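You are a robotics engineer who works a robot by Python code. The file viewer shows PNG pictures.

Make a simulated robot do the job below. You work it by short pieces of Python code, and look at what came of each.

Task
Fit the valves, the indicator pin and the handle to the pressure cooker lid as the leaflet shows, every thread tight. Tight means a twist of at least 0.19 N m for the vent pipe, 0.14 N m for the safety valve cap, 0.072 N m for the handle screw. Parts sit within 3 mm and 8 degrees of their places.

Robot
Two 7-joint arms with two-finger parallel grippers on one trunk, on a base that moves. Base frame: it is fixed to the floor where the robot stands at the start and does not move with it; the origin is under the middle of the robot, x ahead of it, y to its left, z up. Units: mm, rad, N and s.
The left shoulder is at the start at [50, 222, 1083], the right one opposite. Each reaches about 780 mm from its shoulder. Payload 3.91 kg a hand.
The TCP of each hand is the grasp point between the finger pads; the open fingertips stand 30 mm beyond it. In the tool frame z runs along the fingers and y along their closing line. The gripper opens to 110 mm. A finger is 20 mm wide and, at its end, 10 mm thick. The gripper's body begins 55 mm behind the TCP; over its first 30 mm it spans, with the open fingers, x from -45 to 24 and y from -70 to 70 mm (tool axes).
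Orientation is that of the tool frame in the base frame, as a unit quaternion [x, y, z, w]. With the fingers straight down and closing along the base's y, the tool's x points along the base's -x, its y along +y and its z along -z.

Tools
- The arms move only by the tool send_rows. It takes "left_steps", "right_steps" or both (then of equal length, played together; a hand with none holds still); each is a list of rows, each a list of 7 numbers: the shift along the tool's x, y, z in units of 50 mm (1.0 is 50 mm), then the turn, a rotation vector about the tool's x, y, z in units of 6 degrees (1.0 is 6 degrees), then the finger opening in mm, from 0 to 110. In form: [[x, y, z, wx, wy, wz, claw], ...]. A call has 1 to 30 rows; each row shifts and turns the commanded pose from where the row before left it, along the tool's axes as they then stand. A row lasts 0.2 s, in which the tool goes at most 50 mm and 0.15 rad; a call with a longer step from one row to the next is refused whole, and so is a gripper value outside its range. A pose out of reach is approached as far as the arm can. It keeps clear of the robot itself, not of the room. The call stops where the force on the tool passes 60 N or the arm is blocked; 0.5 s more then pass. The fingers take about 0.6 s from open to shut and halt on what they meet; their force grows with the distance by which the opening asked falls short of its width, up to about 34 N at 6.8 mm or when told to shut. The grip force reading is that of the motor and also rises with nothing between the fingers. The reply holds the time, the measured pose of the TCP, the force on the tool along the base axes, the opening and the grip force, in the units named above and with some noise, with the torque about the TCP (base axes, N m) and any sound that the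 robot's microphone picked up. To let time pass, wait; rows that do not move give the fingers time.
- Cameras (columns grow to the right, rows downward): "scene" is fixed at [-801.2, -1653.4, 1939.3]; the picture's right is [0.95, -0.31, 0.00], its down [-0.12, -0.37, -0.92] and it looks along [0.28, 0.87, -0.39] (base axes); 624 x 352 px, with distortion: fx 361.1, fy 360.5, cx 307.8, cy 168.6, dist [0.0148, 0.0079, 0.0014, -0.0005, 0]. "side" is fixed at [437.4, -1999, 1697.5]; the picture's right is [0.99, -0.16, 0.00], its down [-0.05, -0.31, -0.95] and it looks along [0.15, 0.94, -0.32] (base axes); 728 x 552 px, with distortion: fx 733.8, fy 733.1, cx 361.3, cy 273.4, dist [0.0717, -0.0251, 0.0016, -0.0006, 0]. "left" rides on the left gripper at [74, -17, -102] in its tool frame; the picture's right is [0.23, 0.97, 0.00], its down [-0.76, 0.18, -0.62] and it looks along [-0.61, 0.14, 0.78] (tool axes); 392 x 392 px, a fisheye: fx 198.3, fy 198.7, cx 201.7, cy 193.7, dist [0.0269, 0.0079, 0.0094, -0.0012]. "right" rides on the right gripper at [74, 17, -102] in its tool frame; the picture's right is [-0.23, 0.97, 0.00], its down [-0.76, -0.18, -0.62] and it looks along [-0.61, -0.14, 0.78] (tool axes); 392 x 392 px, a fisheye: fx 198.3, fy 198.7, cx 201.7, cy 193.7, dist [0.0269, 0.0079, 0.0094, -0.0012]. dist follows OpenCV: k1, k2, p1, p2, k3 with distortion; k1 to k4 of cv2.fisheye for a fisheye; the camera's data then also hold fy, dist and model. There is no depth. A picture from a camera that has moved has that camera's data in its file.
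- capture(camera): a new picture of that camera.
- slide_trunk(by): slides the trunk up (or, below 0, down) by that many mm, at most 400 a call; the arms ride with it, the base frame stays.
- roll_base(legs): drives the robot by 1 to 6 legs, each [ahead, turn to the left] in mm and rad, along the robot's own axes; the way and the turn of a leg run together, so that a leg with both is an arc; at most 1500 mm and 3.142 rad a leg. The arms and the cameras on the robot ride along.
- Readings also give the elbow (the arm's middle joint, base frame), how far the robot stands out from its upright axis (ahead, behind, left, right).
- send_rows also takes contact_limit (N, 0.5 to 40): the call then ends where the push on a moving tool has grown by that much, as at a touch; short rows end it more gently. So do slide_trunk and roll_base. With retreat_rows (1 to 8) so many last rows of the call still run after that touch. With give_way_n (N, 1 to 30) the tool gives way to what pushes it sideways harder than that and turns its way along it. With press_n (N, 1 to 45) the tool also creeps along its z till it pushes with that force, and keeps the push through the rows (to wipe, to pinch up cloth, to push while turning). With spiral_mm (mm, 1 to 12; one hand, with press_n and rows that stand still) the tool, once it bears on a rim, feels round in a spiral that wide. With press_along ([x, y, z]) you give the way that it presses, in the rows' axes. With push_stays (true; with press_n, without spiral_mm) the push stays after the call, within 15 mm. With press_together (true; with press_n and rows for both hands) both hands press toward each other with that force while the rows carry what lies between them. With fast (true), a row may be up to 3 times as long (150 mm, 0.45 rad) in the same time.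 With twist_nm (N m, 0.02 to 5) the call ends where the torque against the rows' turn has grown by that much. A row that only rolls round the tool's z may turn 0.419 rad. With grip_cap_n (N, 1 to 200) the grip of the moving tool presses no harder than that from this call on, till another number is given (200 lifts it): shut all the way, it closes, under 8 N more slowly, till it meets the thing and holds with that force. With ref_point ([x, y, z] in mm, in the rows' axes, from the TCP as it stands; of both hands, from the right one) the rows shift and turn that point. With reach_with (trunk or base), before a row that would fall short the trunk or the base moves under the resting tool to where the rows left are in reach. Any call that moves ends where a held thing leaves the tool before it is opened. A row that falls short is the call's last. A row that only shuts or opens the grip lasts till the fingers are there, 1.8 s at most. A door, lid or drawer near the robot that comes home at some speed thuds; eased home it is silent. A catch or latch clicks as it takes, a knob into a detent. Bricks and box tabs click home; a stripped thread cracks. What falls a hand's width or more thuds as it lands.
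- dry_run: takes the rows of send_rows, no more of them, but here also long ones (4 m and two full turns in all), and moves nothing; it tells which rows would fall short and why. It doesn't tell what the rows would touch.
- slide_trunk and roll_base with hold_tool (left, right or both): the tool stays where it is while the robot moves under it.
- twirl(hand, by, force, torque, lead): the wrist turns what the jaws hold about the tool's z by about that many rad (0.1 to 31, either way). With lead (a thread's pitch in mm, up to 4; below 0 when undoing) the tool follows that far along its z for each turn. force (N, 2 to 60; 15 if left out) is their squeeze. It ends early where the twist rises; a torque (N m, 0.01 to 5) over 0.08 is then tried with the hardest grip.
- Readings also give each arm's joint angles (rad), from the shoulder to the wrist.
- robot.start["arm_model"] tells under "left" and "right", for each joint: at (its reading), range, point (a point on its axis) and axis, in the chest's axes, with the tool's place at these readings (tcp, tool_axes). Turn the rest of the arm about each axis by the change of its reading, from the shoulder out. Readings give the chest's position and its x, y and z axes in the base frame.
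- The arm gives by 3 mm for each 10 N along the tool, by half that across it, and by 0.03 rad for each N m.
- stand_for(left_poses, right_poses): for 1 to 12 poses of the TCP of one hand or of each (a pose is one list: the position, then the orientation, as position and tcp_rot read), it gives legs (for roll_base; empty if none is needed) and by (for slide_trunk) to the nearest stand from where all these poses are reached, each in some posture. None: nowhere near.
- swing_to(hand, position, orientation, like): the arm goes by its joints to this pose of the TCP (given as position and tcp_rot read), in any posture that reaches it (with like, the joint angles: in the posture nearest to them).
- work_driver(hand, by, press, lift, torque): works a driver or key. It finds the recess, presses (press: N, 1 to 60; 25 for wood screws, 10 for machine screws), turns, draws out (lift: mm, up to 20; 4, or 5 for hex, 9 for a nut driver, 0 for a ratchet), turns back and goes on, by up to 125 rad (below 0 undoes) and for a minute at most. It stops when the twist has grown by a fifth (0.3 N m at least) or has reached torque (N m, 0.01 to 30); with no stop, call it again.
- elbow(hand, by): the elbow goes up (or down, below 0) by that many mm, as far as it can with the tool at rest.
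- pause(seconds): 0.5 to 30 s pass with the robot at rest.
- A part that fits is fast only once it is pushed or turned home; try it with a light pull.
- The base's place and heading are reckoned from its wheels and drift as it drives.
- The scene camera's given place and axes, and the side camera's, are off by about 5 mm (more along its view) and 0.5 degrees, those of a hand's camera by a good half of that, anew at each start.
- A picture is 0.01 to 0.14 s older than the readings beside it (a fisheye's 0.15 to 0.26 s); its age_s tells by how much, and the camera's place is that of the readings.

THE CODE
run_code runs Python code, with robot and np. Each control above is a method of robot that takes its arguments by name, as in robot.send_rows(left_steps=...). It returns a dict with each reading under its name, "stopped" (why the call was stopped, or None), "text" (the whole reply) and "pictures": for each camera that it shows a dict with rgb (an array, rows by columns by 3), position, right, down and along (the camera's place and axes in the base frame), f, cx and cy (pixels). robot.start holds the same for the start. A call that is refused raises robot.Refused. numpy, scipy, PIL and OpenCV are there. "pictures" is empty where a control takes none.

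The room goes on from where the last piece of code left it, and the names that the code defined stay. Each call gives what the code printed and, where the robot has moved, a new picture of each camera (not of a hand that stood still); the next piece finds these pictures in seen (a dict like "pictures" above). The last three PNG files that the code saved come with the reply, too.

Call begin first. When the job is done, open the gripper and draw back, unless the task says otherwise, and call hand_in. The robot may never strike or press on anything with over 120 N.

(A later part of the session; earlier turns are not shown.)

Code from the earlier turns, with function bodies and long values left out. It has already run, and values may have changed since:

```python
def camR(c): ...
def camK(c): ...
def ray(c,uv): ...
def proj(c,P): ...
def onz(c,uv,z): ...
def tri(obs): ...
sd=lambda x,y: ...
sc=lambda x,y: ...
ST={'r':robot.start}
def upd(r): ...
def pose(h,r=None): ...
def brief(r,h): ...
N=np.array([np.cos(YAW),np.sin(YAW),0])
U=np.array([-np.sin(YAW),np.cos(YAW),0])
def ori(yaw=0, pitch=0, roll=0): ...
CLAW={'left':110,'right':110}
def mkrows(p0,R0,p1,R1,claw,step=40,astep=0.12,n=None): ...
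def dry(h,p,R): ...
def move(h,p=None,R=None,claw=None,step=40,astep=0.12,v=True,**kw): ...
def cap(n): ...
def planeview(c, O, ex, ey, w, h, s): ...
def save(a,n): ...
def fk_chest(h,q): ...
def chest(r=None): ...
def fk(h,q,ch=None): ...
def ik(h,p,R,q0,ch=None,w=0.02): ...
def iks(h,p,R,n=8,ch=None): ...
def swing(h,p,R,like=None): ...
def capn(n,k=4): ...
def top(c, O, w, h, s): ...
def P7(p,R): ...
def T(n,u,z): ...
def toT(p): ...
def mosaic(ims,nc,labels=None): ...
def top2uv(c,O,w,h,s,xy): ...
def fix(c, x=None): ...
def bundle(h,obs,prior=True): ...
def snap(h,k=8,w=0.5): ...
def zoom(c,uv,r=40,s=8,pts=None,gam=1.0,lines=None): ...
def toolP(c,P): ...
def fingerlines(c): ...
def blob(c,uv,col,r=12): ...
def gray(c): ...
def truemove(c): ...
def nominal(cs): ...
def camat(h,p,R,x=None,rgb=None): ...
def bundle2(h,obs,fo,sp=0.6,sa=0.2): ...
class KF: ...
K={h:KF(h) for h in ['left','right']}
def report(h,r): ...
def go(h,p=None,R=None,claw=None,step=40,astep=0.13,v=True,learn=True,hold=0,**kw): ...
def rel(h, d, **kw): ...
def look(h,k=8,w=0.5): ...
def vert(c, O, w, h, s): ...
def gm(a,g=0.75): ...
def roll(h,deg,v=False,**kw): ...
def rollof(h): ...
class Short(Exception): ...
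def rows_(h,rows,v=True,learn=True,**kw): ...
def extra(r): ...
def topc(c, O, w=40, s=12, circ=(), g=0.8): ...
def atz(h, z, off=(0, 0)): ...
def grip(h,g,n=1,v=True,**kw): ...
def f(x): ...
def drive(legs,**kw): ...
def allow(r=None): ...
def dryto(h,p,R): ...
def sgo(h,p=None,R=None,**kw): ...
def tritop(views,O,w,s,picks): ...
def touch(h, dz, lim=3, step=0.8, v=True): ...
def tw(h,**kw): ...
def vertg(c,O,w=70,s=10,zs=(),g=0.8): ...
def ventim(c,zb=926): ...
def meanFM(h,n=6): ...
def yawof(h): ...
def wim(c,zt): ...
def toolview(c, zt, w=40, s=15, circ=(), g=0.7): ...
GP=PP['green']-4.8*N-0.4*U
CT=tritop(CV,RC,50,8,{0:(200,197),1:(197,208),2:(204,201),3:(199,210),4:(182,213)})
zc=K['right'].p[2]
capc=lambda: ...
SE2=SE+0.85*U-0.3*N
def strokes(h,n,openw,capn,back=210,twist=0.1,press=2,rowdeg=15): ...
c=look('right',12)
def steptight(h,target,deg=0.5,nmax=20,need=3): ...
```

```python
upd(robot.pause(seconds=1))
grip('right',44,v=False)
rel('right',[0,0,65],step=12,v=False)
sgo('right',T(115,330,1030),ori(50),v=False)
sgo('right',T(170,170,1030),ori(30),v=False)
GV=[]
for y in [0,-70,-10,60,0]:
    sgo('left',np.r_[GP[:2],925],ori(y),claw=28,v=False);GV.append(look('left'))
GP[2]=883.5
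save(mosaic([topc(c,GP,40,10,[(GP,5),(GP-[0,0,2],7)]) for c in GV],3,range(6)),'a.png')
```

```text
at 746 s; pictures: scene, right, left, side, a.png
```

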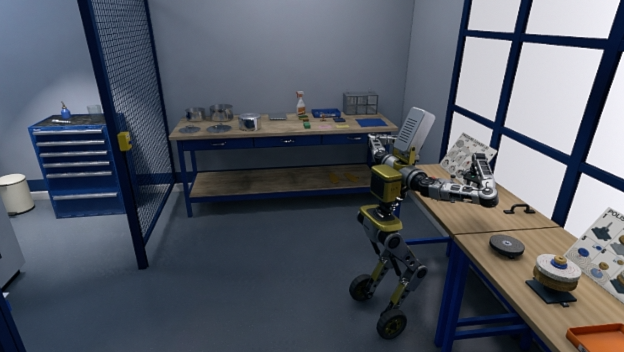

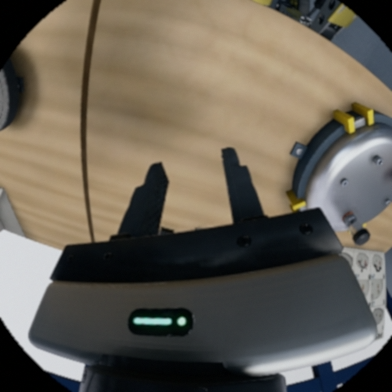

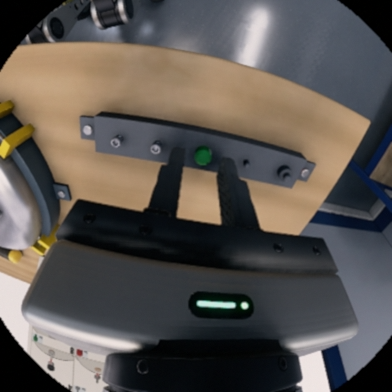

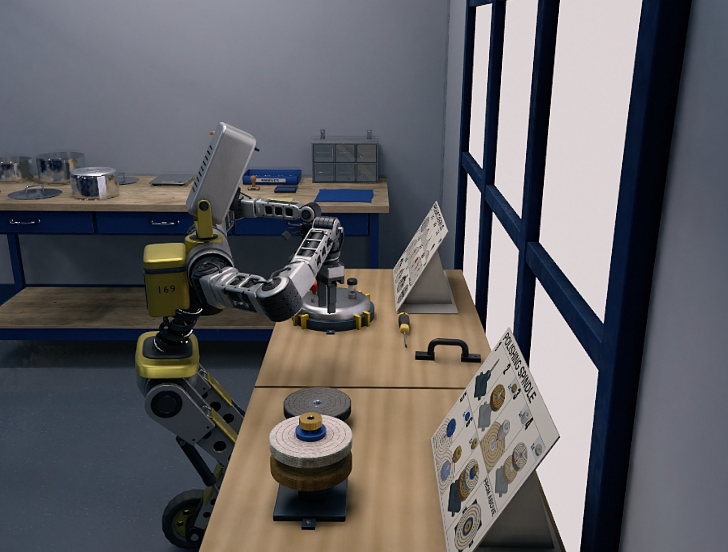

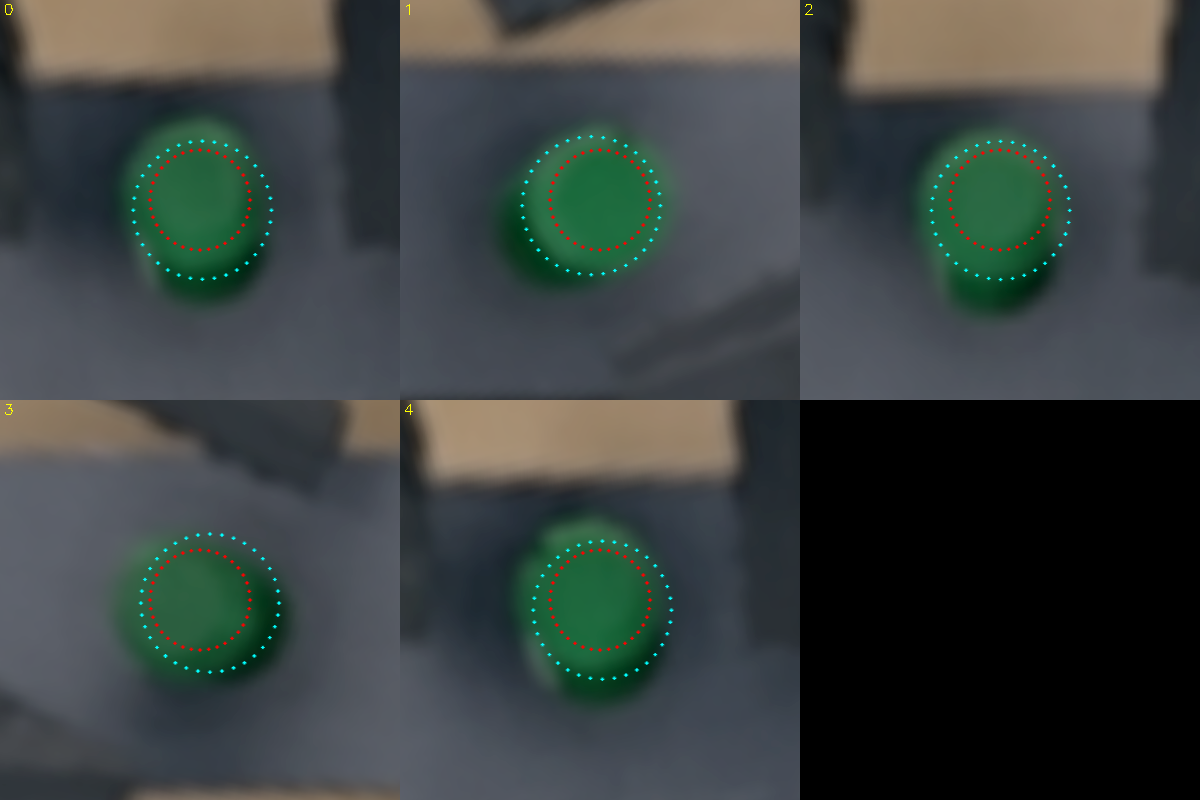

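```python
GT=tritop(GV,GP,40,10,{0:(196,192),1:(200,200),2:(192,201),3:(186,207),4:(192,190)})
go('left',np.r_[(GP+0.8*U+0.3*N)[:2],908],claw=26,learn=False,step=5,v=False)
r=touch('left',8,3.5)
zstrip=K['left'].p[2]-30
rel('left',[0,0,3.5],v=False);rel('left',[0,0,-2])
c=look('left',12)
save(toolview(c,21,40,15,[(0,0,21,7.2),(0,0,31.5,7.2)]),'a.png')
```

```text
[652.92 410.74 885.3 ] [ 75.26 775.74 885.3 ] [[0.5, -0.3], [-0.2, 0.2], [-0.3, 0.5], [-0.5, 0.2], [0.1, -0.6]]
l t 749.1 cmd [653.6 411.4 905.6] read [653.6 411.4 905.6] F [0.6, 0.0, 0.1] M [-0.01, 0.03, 0.01] gap 31.5 gf 0.3 stopped in row 5 (left hand): the force on the tool changed by as much as was asked; the commanded pose now lies on the row's line, as far along as the tool got
l t 751.0 cmd [653.84 410.88 907.1 ] read [653.6 410.2 907.4] F [0.2, 0.7, -0.2] M [-0.02, -0.01, 0.0] gap 25.3 gf 0.1
at 752 s; pictures: scene, left, side, a.png
```

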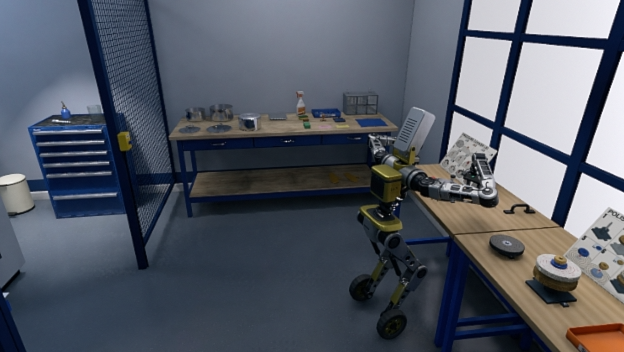

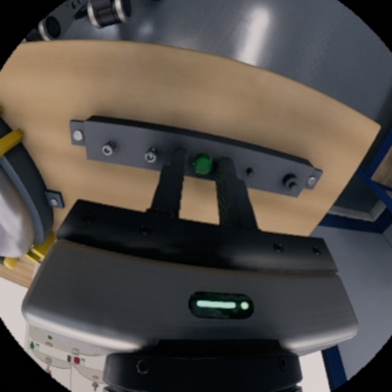

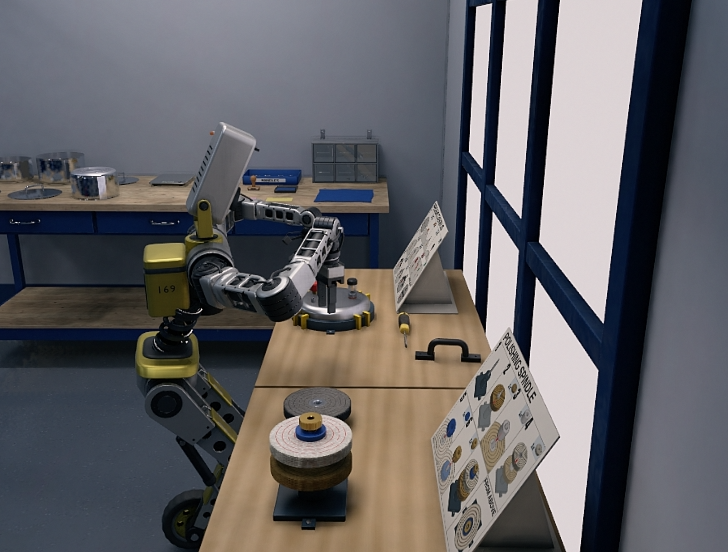

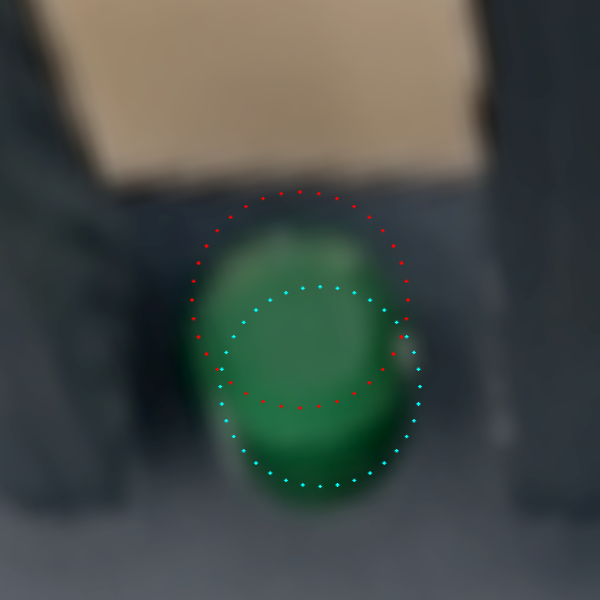

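```python
rel('left',[0,0,3],v=False);rel('left',-1.1*N+0.3*U+[0,0,-3],v=False)
grip('left',0,grip_cap_n=14)
c=look('left',12);i0=toolview(c,21,40,15,[(0,0,22.5,7.2),(0,0,31.5,7.2)])
rel('left',[0,0,18],step=2,contact_limit=6);rel('left',[0,0,70],v=False)
c=look('left',12);report('left',ST['r']);i1=toolview(c,21,40,15,[(0,0,22.5,7.2),(0,0,31.5,7.2)])
PS=T(111.3,436.8,931)
sgo('left',T(90,560,1020),ori(0),v=False)
sgo('left',np.r_[(PS+18*N)[:2],1015],ori(0),v=False)
sgo('left',np.r_[(PS+18*N)[:2],982],ori(0),v=False);ca=look('left')
sgo('left',np.r_[(PS+18*U)[:2],982],ori(90));cb=look('left')
print(ST['r']['left_joint angles'],ST['r']['left_elbow'])
save(mosaic([i0,i1]+[topc(c,PS,30,20,[(PS,6.25),(PS,3.6)]) for c in [ca,cb]],2),'a.png')
```

```text
l t 754.0 cmd [652.81 411.37 907.1 ] read [653.3 410.4 908.4] F [0.15, 0.02, 0.1] M [0.0, -0.01, -0.01] gap 12.7 gf 11.5 
l t 756.7 cmd [652.81 411.37 925.1 ] read [653.2 411.1 926. ] F [0.0, -0.1, -0.2] M [-0.01, 0.0, 0.0] gap 12.7 gf 11.0 
l t 758.1 cmd [652.81 411.37 995.1 ] read [652.  411.2 995.9] F [0.45, -0.14, -0.09] M [0.01, -0.02, 0.01] gap 12.7 gf 11.3 
l t 765.0 cmd [630.6   88.53 982.21] read [630.   88.5 982.7] F [0.7, -0.7, 0.0] M [0.02, -0.02, -0.02] gap 12.7 gf 11.7 
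[2.157, 0.351, -1.887, 1.923, 2.066, -1.316, 2.721] [545.8, 355.1, 1236.6]
at 765 s; pictures: scene, left, side, a.png
```

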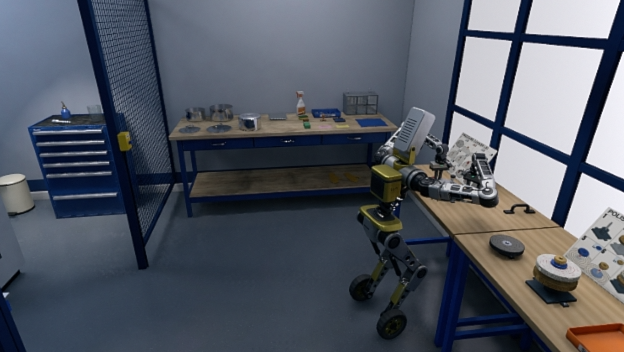

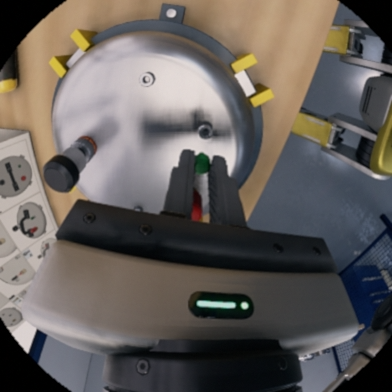

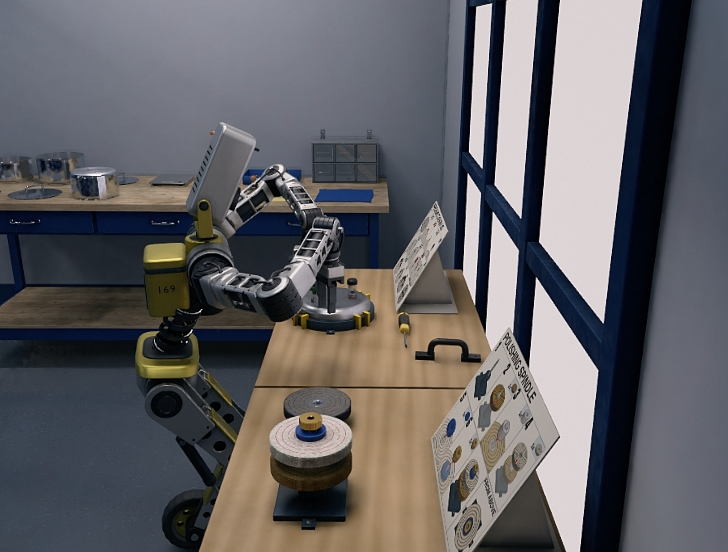

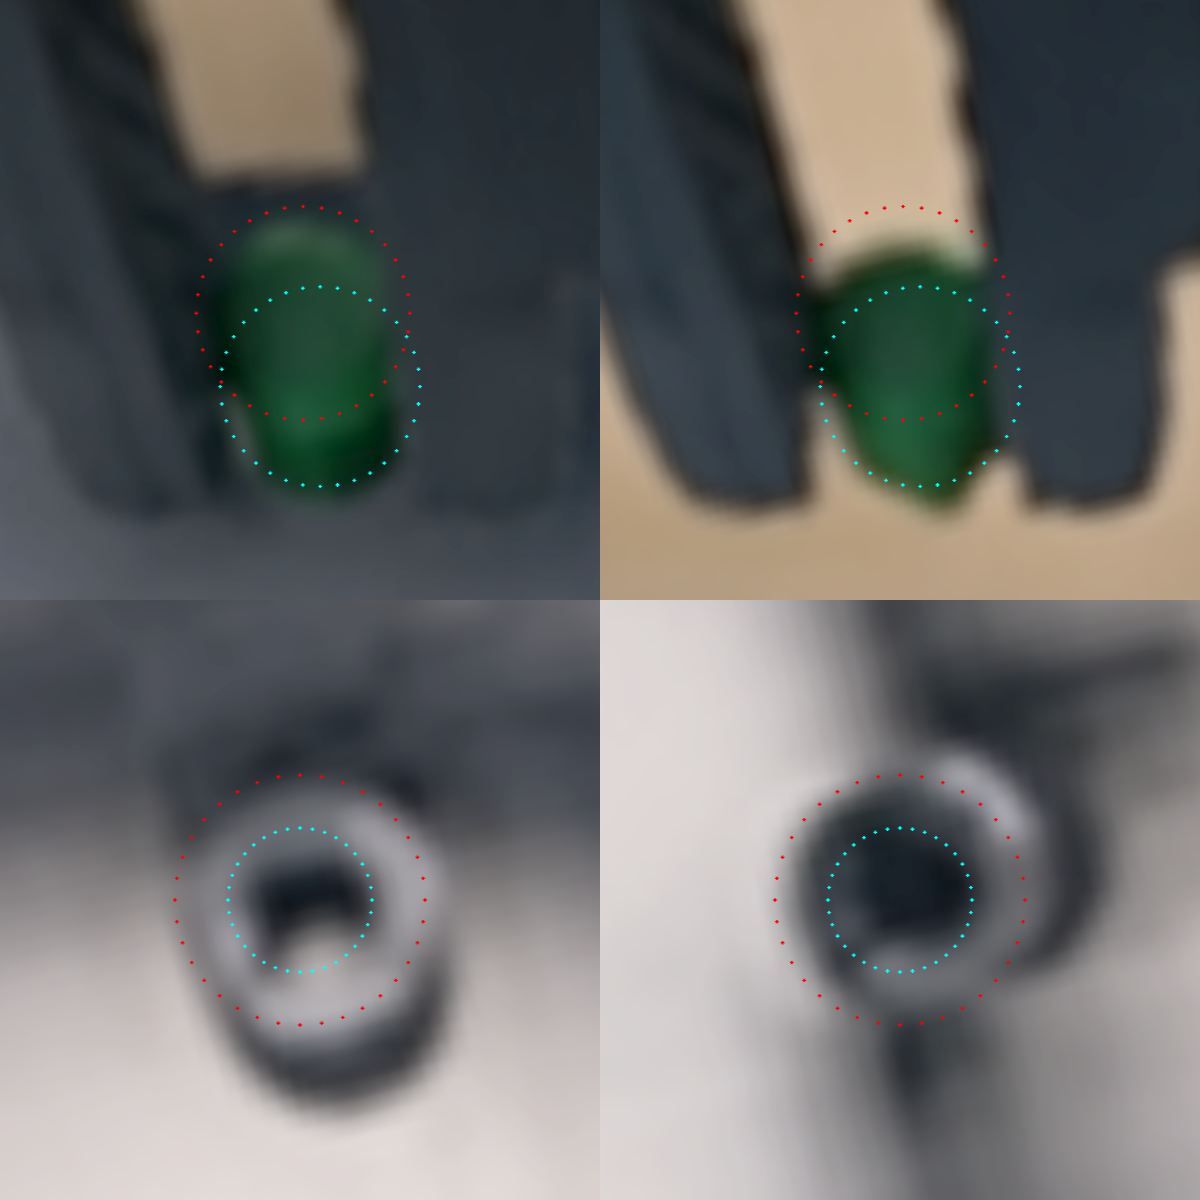

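```python
go('left',np.r_[(PS+0.05*U+0.45*N)[:2],979],learn=False,v=False)
r=touch('left',20,3.5,step=0.8)
c=look('left',12);report('left',ST['r'])
save(toolview(c,21,40,15,[(0,0,22.5,7.2),(0,0,K['left'].p[2]-930.5,6.25)]),'a.png')
```

```text
l t 770.8 cmd [627.3  69.9 965.1] read [627.3  69.9 965.1] F [0.6, -0.8, -0.4] M [0.03, 0.02, 0.0] gap 12.7 gf 11.2 stopped in row 21 (left hand): the force on the tool changed by as much as was asked; the commanded pose now lies on the row's line, as far along as the tool got
l t 771.3 cmd [628.15  70.79 965.1 ] read [627.3  69.9 965.1] F [-0.17, 0.31, -0.01] M [0.0, 0.0, 0.01] gap 12.7 gf 11.5
at 771 s; pictures: scene, left, side, a.png
```

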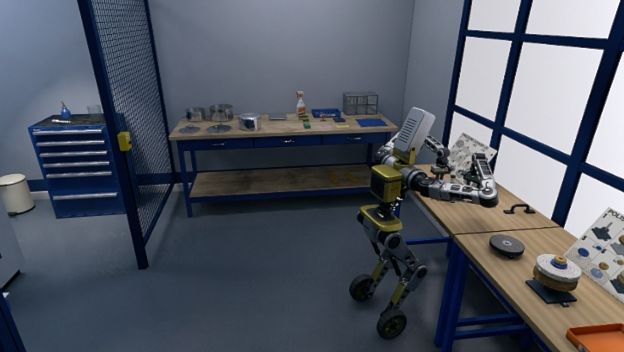

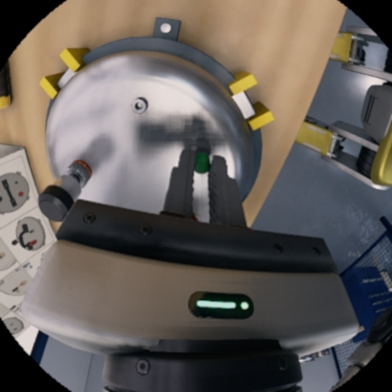

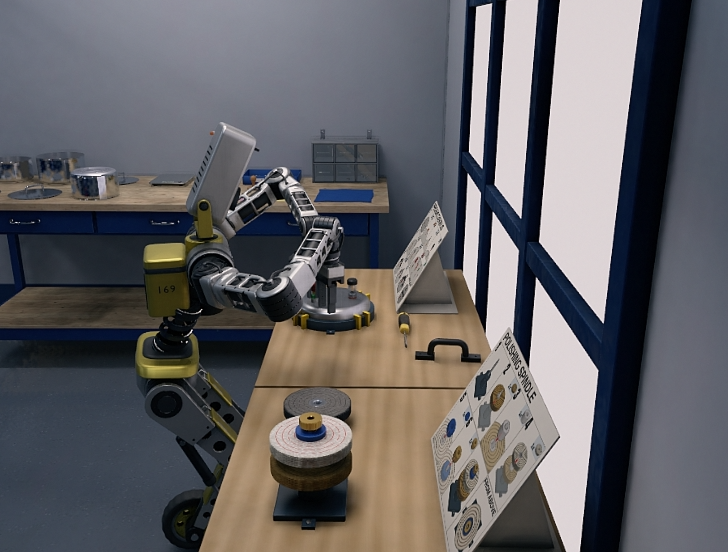

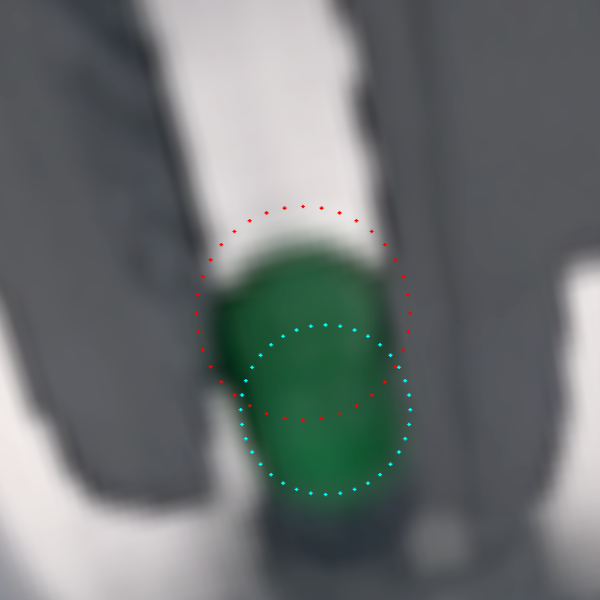

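```python
for i in range(5):
    r=rel('left',[0,0,-0.9],hold=3)
    if r['left_mean force'][2]>6:break
```

```text
l t 772.2 cmd [628.15  70.79 964.2 ] read [627.3  69.9 965.1] F [0.17, 0.32, 2.36] M [0.04, 0.0, 0.0] gap 12.7 gf 11.3 
l t 773.1 cmd [628.15  70.79 963.3 ] read [627.3  69.9 965.1] F [0.0, 0.44, 4.25] M [0.05, 0.03, 0.0] gap 12.7 gf 11.6 
l t 774.0 cmd [628.15  70.79 962.4 ] read [627.3  69.9 965.1] F [-0.2, 0.91, 6.7] M [0.05, 0.03, 0.05] gap 12.7 gf 11.5
at 774 s; pictures: scene, side
```

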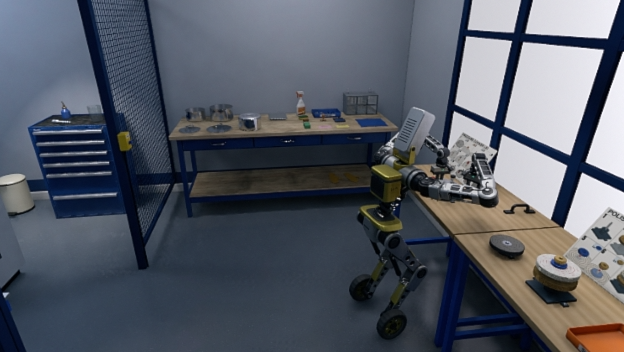

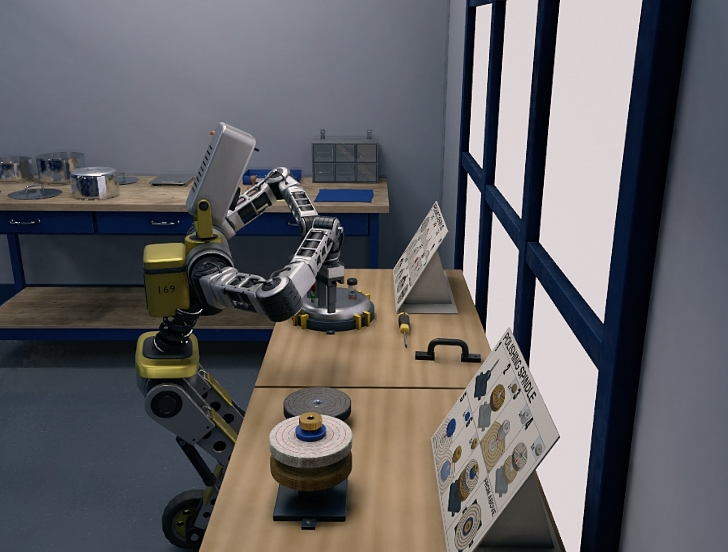

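```python
rel('left',[0,0,2.4],v=False)
grip('left',26,v=False);K['left'].p[2]=965
rel('left',[0,0,55],step=10,v=False)
sgo('left',T(111,450,1020),ori(0),v=False)
sgo('left',T(135,460,1005),ori(0,48),v=False)
c1=look('left',16);print(toT(c1['position']))
save(mosaic([vertg(c1,np.r_[PS[:2],931],40,16),vertg(c1,np.r_[SE2[:2],935],50,12.8)],2),'a.png')
```

```text
[   3.74  441.9  1019.99]
at 782 s; pictures: scene, left, side, a.png
```

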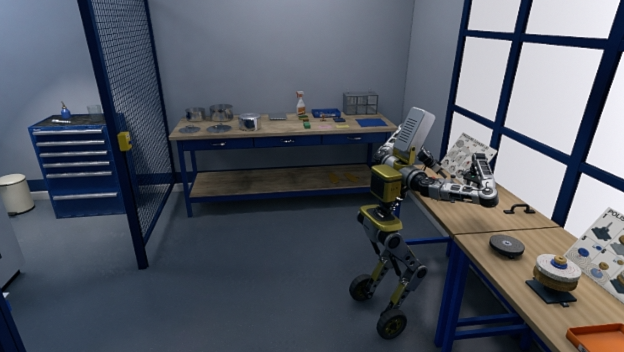

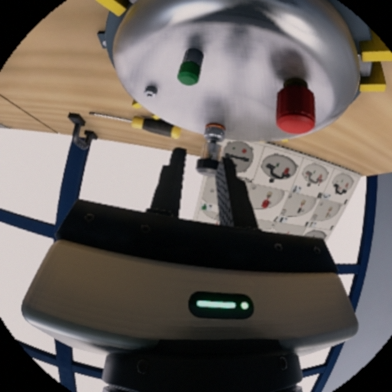

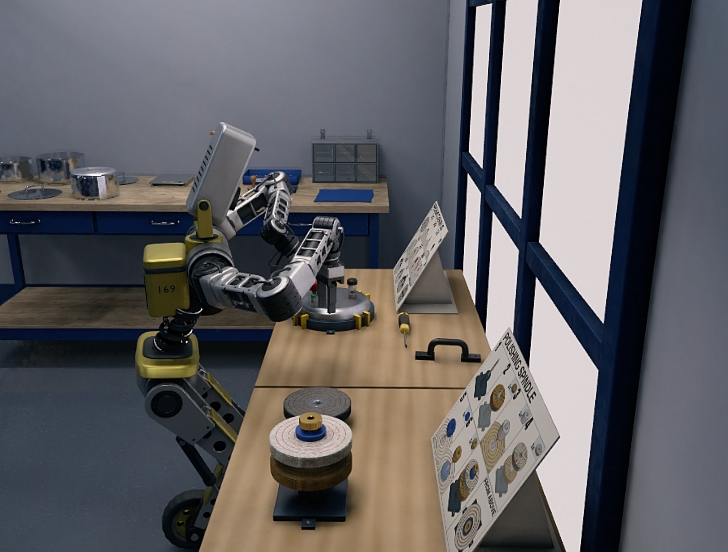

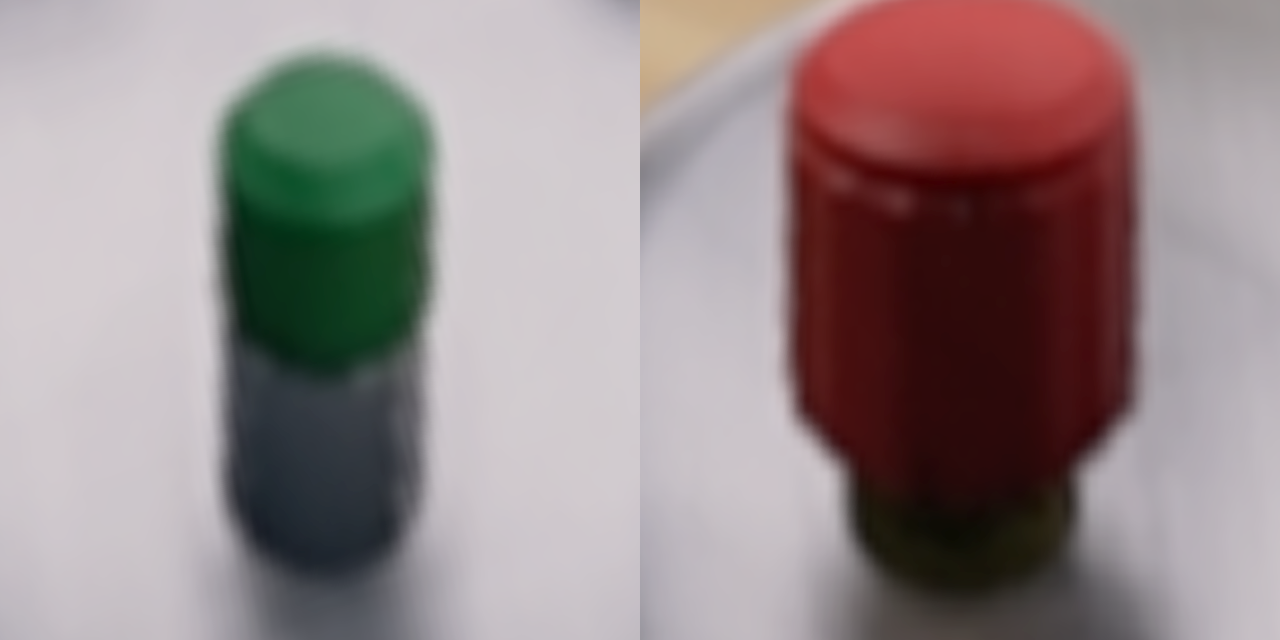

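```python
sgo('left',T(135,470,1050),ori(0,35),v=False)
sgo('left',T(90,720,1050),ori(0,15),v=False)
sgo('right',T(250,100,1050),ori(10),claw=50,v=False)
drive([[0,0.78]])
print(toT(K['right'].p),rollof('right'),ST['r']['right_joint angles'])
sgo('right',T(380,250,1030),ori(20),v=False)
sgo('right',T(494,172,990),ori(0),v=False);HV=[look('right')]
print(ST['r']['right_joint angles'],ST['r']['right_elbow'])
for p,y in [(T(494,190,975),90),(T(494,165,975),20),(T(494,155,975),-70),(T(525,172,975),0)]:
    sgo('right',p,ori(y),claw=90,v=False);HV.append(look('right'))
HO=T(494,172,875)
save(mosaic([gm(top(c,HO,90,220,3.2),.6) for c in HV],5,range(5)),'a.png')
```

```text
base [279.1, 28.4, 0.864] [-224.08  332.66    0.  ] 59.816793811657945 
[ 278.51  499.84 1048.9 ] [  0.03   0.36 -54.72] [1.833, 1.18, -1.372, 1.777, 1.778, -1.981, 0.738]
right hand would fall short: row 4, 5, 6, 7 (row 4: joint 1, 6 at its end (1 is at the shoulder); short by 28.0 mm and 0.052 rad; another posture of the arm reaches the last pose; with reach_with the robot looks for a place from which the rows are in reach)
Traceback (most recent call last):
  File "code87", line 7, in <module>
    sgo('right',T(380,250,1030),ori(20),v=False)
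    ~~~^^^^^^^^^^^^^^^^^^^^^^^^^^^^^^^^^^^^^^^^^
  File "code34", line 13, in sgo
    if not dryto(h,p,R):raise Short()
                        ^^^^^^^^^^^^^
Short
at 789 s; pictures: scene, right, left, side
```

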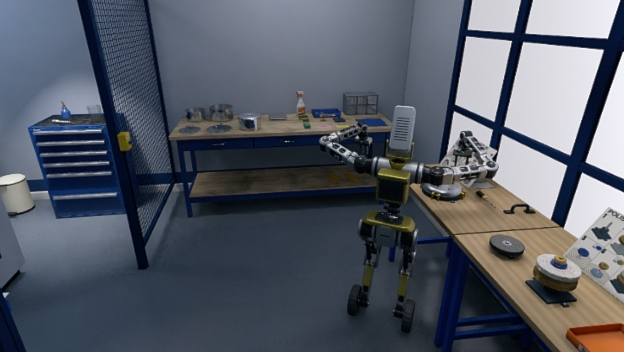

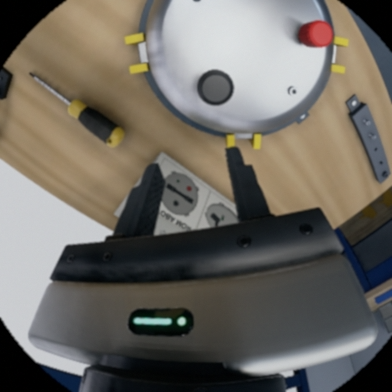

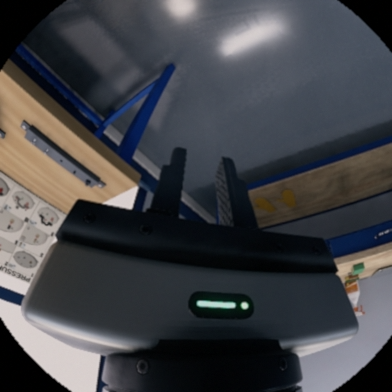

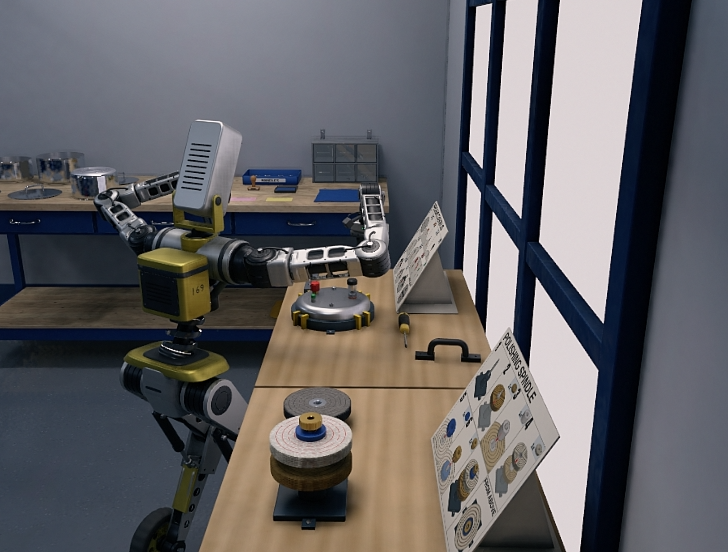

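```python
sgo('right',T(310,420,1020),ori(55),v=False);print(ST['r']['right_joint angles'])
sgo('right',T(400,380,985),ori(50),v=False);print(ST['r']['right_joint angles'])
sgo('right',T(494,260,985),ori(30),v=False);print(ST['r']['right_joint angles'])
sgo('right',T(494,172,985),ori(0),claw=90,v=False);HV=[look('right')]
print(ST['r']['right_joint angles'],ST['r']['right_elbow'])
for p,y in [(T(494,190,975),90),(T(494,165,975),20),(T(494,155,975),-70),(T(525,172,975),0)]:
    sgo('right',p,ori(y),claw=90,v=False);HV.append(look('right'))
HO=T(494,172,875)
save(mosaic([gm(top(c,HO,90,220,3.2),.6) for c in HV],5,range(5)),'a.png')
```

```text
[1.778, 1.468, -1.356, 1.904, 1.735, -1.958, 0.548]
[1.681, 1.541, -1.381, 1.632, 1.599, -1.871, 0.265]
[1.646, 1.611, -1.309, 1.196, 1.442, -1.885, 0.084]
[1.641, 1.752, -1.262, 1.141, 1.393, -1.904, 0.4] [686.3, -298.8, 1081.5]
at 807 s; pictures: scene, right, side, a.png
```

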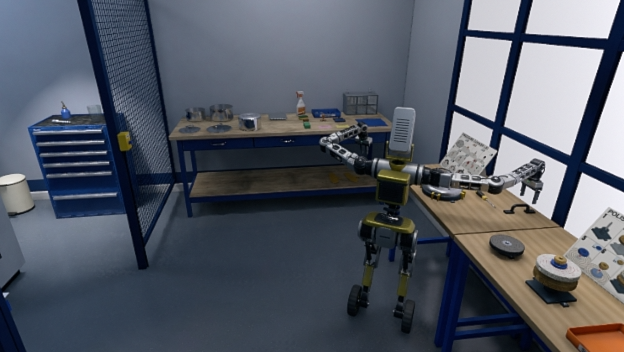

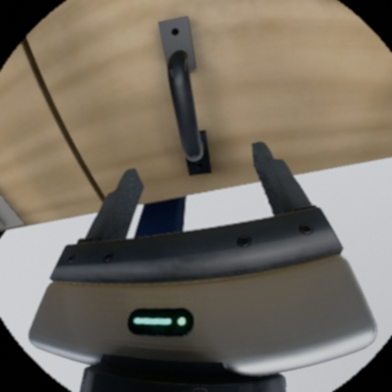

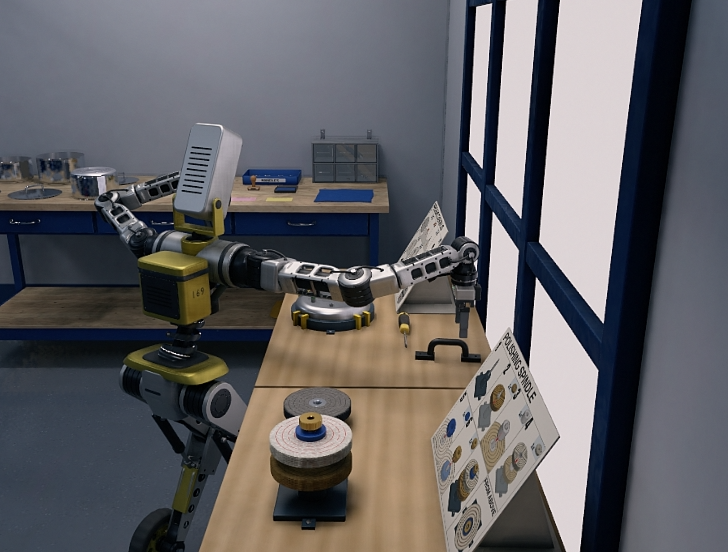

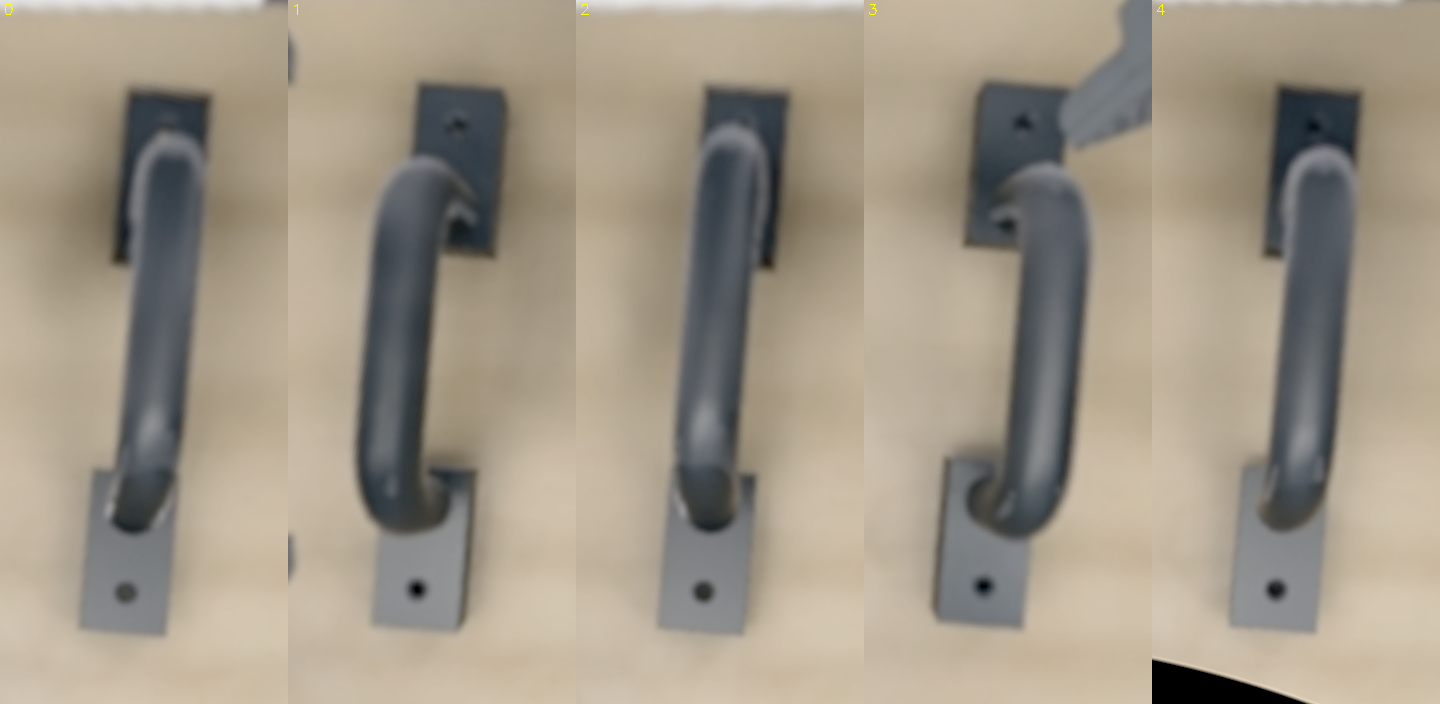

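```python
def tri2(views,O,w,h,s,picks):
    P,res=tri([(views[i],top2uv(views[i],O,w,h,s,xy)) for i,xy in picks.items()]);print(P,toT(P),np.array(res).tolist());return P
H1=tri2(HV,HO,90,220,3.2,{0:(126,593),1:(129,589),2:(128,592),3:(119,586),4:(124,590)})
H2=tri2(HV,HO,90,220,3.2,{1:(169,124),3:(158,122),4:(162,126)})
HB=tri2(HV,HO,90,220,3.2,{1:(110,355),3:(187,355)})
HC=(H1+H2)/2;d=H2-H1;hy=np.degrees(np.arctan2(d@U,d@N));print(np.linalg.norm(d),hy,toT(HC))
sgo('right',np.r_[HC[:2],975],ori(hy),claw=40,v=False)
sgo('right',np.r_[HC[:2],950],ori(hy),claw=40,v=False)
c=look('right',12);zt=K['right'].p[2]
hc=lambda zt:[(75,0,zt-HC[2],2.8),(-75,0,zt-HC[2],2.8)]+[(x,0,zt-HB[2],8) for x in [-25,0,25]]
save(toolview(c,zt-HC[2],200,5,hc(zt),g=.6),'a.png')
```

```text
[ 883.71 -239.2   869.73] [418.68 177.63 869.73] [[0.6, -0.0], [-0.3, -0.4], [0.4, -0.2], [-0.2, 0.6], [0.0, 0.0]]
[1028.39 -277.92  868.89] [567.95 165.43 868.89] [[-0.0, -0.0], [-0.0, 0.0], [0.1, 0.0]]
[ 953.61 -258.49  908.91] [490.9  171.16 908.91] [[-1.9, 0.2], [-1.9, -0.5]]
149.77390765121686 -4.672992914599675 [493.31 171.53 869.31]
at 809 s; pictures: scene, right, side, a.png
```

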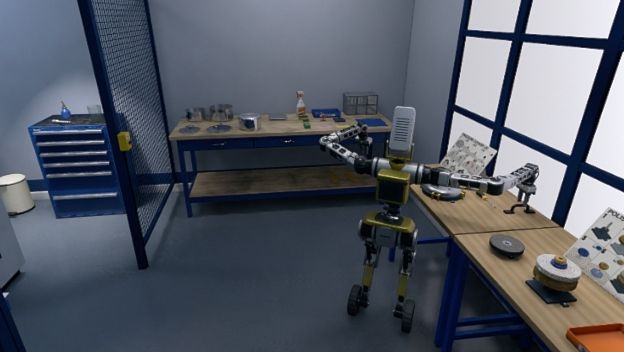

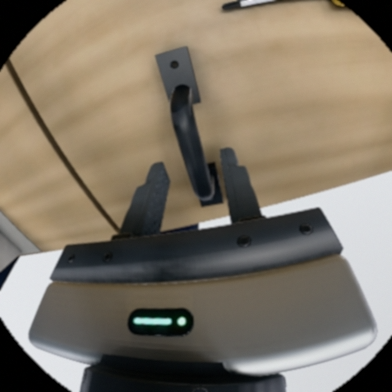

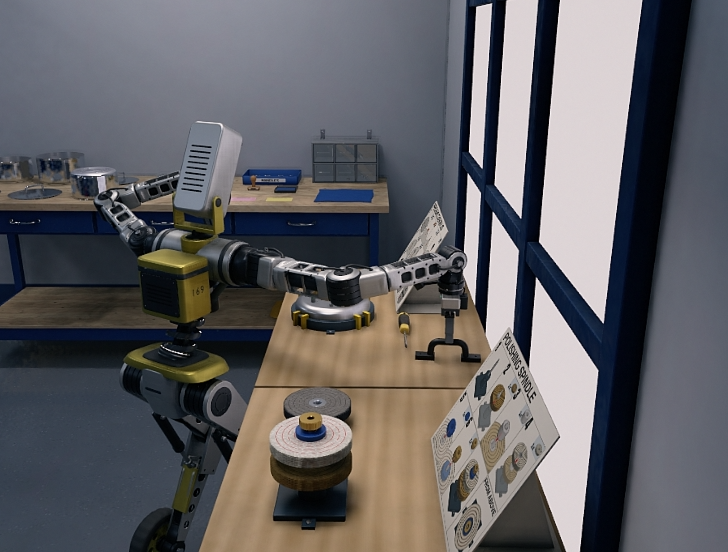

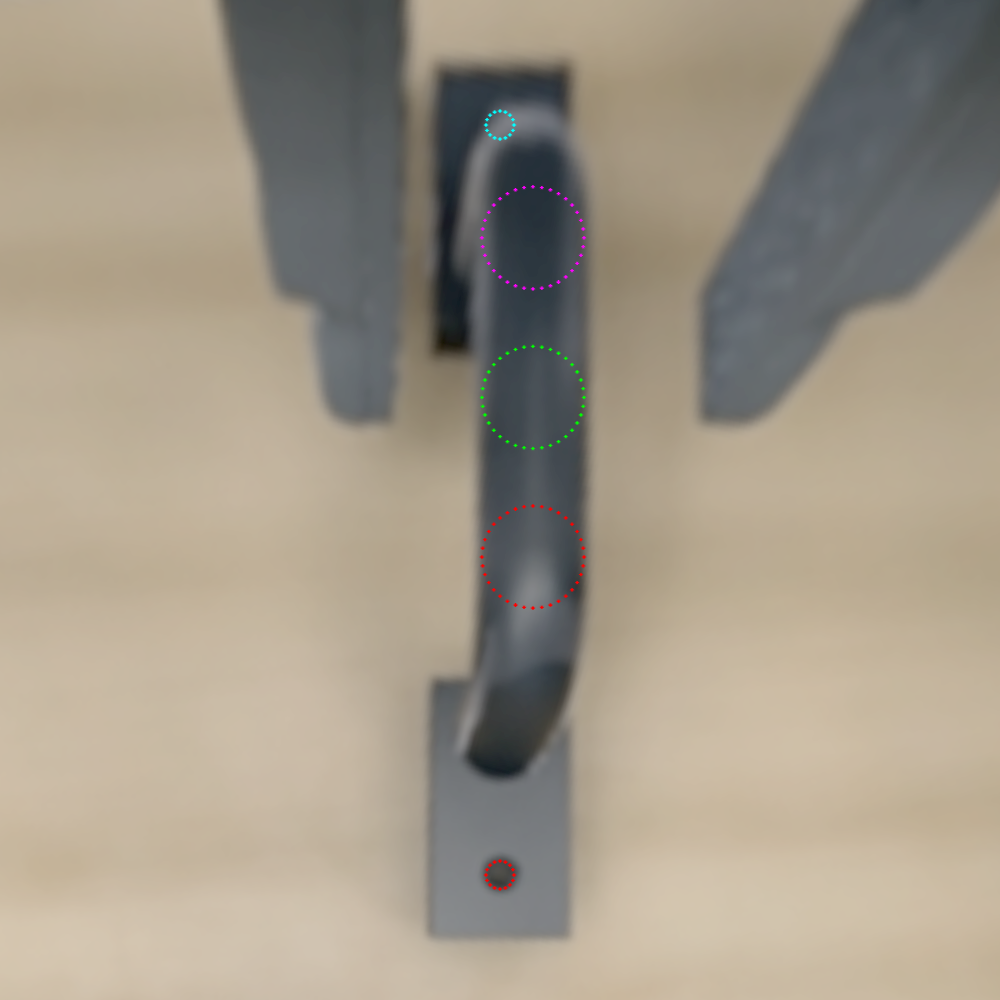

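```python
rel('right',[0,0,925-K['right'].p[2]],step=6,contact_limit=4)
zh=K['right'].p[2]
grip('right',0,grip_cap_n=35)
c=look('right',12);i0=toolview(c,zh-HC[2],200,3.5,hc(zh),g=.6)
rel('right',[0,0,12],step=4,v=False);rel('right',[0,0,70],v=False)
c=look('right',12);report('right',ST['r']);i1=toolview(c,zh-HC[2],200,3.5,hc(zh),g=.6);cH=c
save(mosaic([i0,i1],2),'a.png')
```

```text
r t 810.4 cmd [ 956.   -258.72  925.  ] read [ 956.9 -258.   923.9] F [-0.3, 0.7, -0.1] M [-0.02, -0.02, 0.03] gap 40.3 gf 0.1 
r t 811.0 cmd [ 956.   -258.72  925.  ] read [ 956.8 -258.   924.1] F [-0.17, -0.1, 0.28] M [0.01, 0.05, 0.01] gap 17.1 gf 33.8 
r t 813.9 cmd [ 956.   -258.72 1007.  ] read [ 955.5 -258.1 1007.4] F [-0.36, 0.46, -1.05] M [0.01, 0.0, 0.01] gap 17.1 gf 33.9
at 814 s; pictures: scene, right, side, a.png
```

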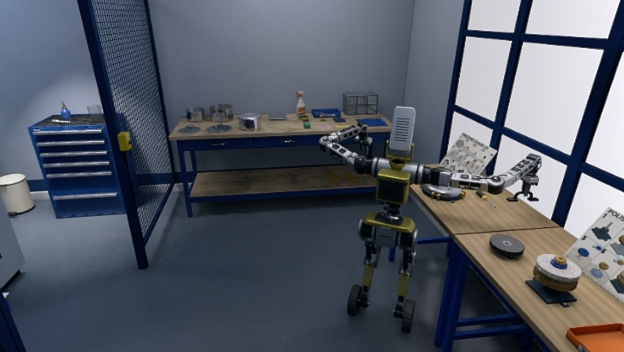

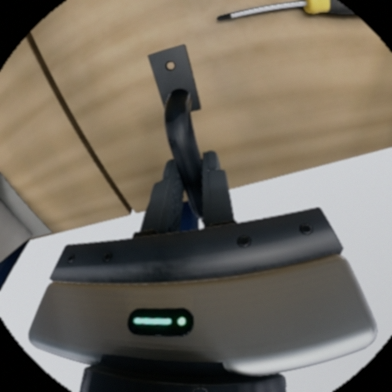

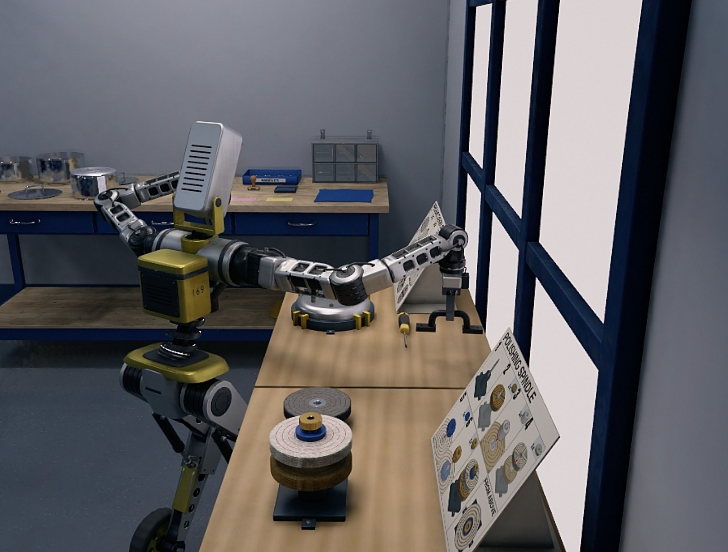

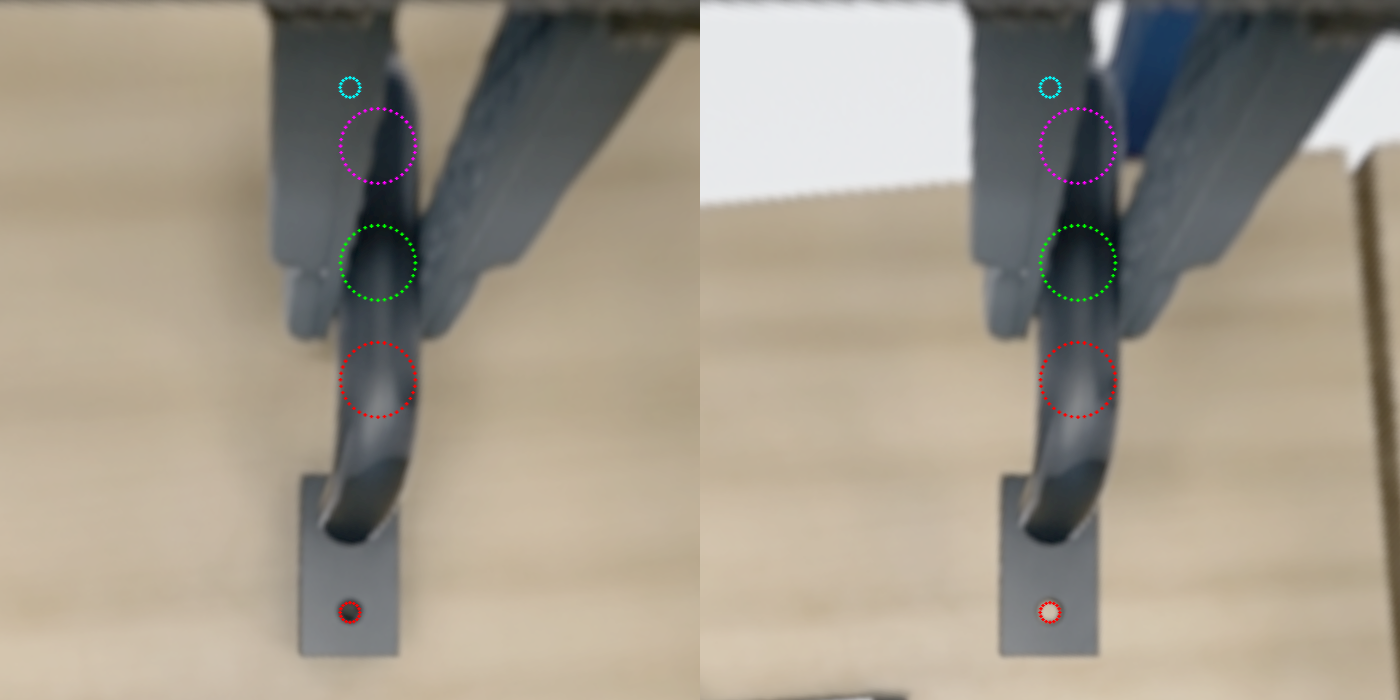

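```python
sgo('right',T(400,290,1005),ori(40),v=False);print(ST['r']['right_joint angles'])
sgo('right',T(290,350,1025),ori(80),v=False);print(ST['r']['right_joint angles'])
sgo('right',T(215,380,1055),ori(90),v=False);print(ST['r']['right_joint angles'])
sgo('right',T(168,476,1055),ori(90),v=False);print(ST['r']['right_joint angles'],ST['r']['right_elbow'])
BL=T(168.3,550.5,925.8);BRr=T(168.3,401,925.8)
sgo('right',T(190,476,1055),ori(90),v=False)
BV=[look('right',12)]
sgo('right',T(146,476,1055),ori(90),v=False)
BV.append(look('right',12))
save(mosaic([topc(c,P,36,12,[(P,5.5),(P,2.3)]) for P in [BRr,BL] for c in BV],2),'a.png')
```

```text
[1.417, 1.782, -1.065, 1.688, 1.644, -1.916, 0.269]
[1.45, 1.71, -0.96, 2.058, 1.833, -1.993, 0.052]
[0.396, 1.742, 0.175, 2.22, 2.066, -1.913, 0.185]
[-0.168, 2.25, 0.513, 2.135, 2.279, -1.438, 0.229] [687.9, -190.0, 1269.7]
at 822 s; pictures: scene, right, side, a.png
```

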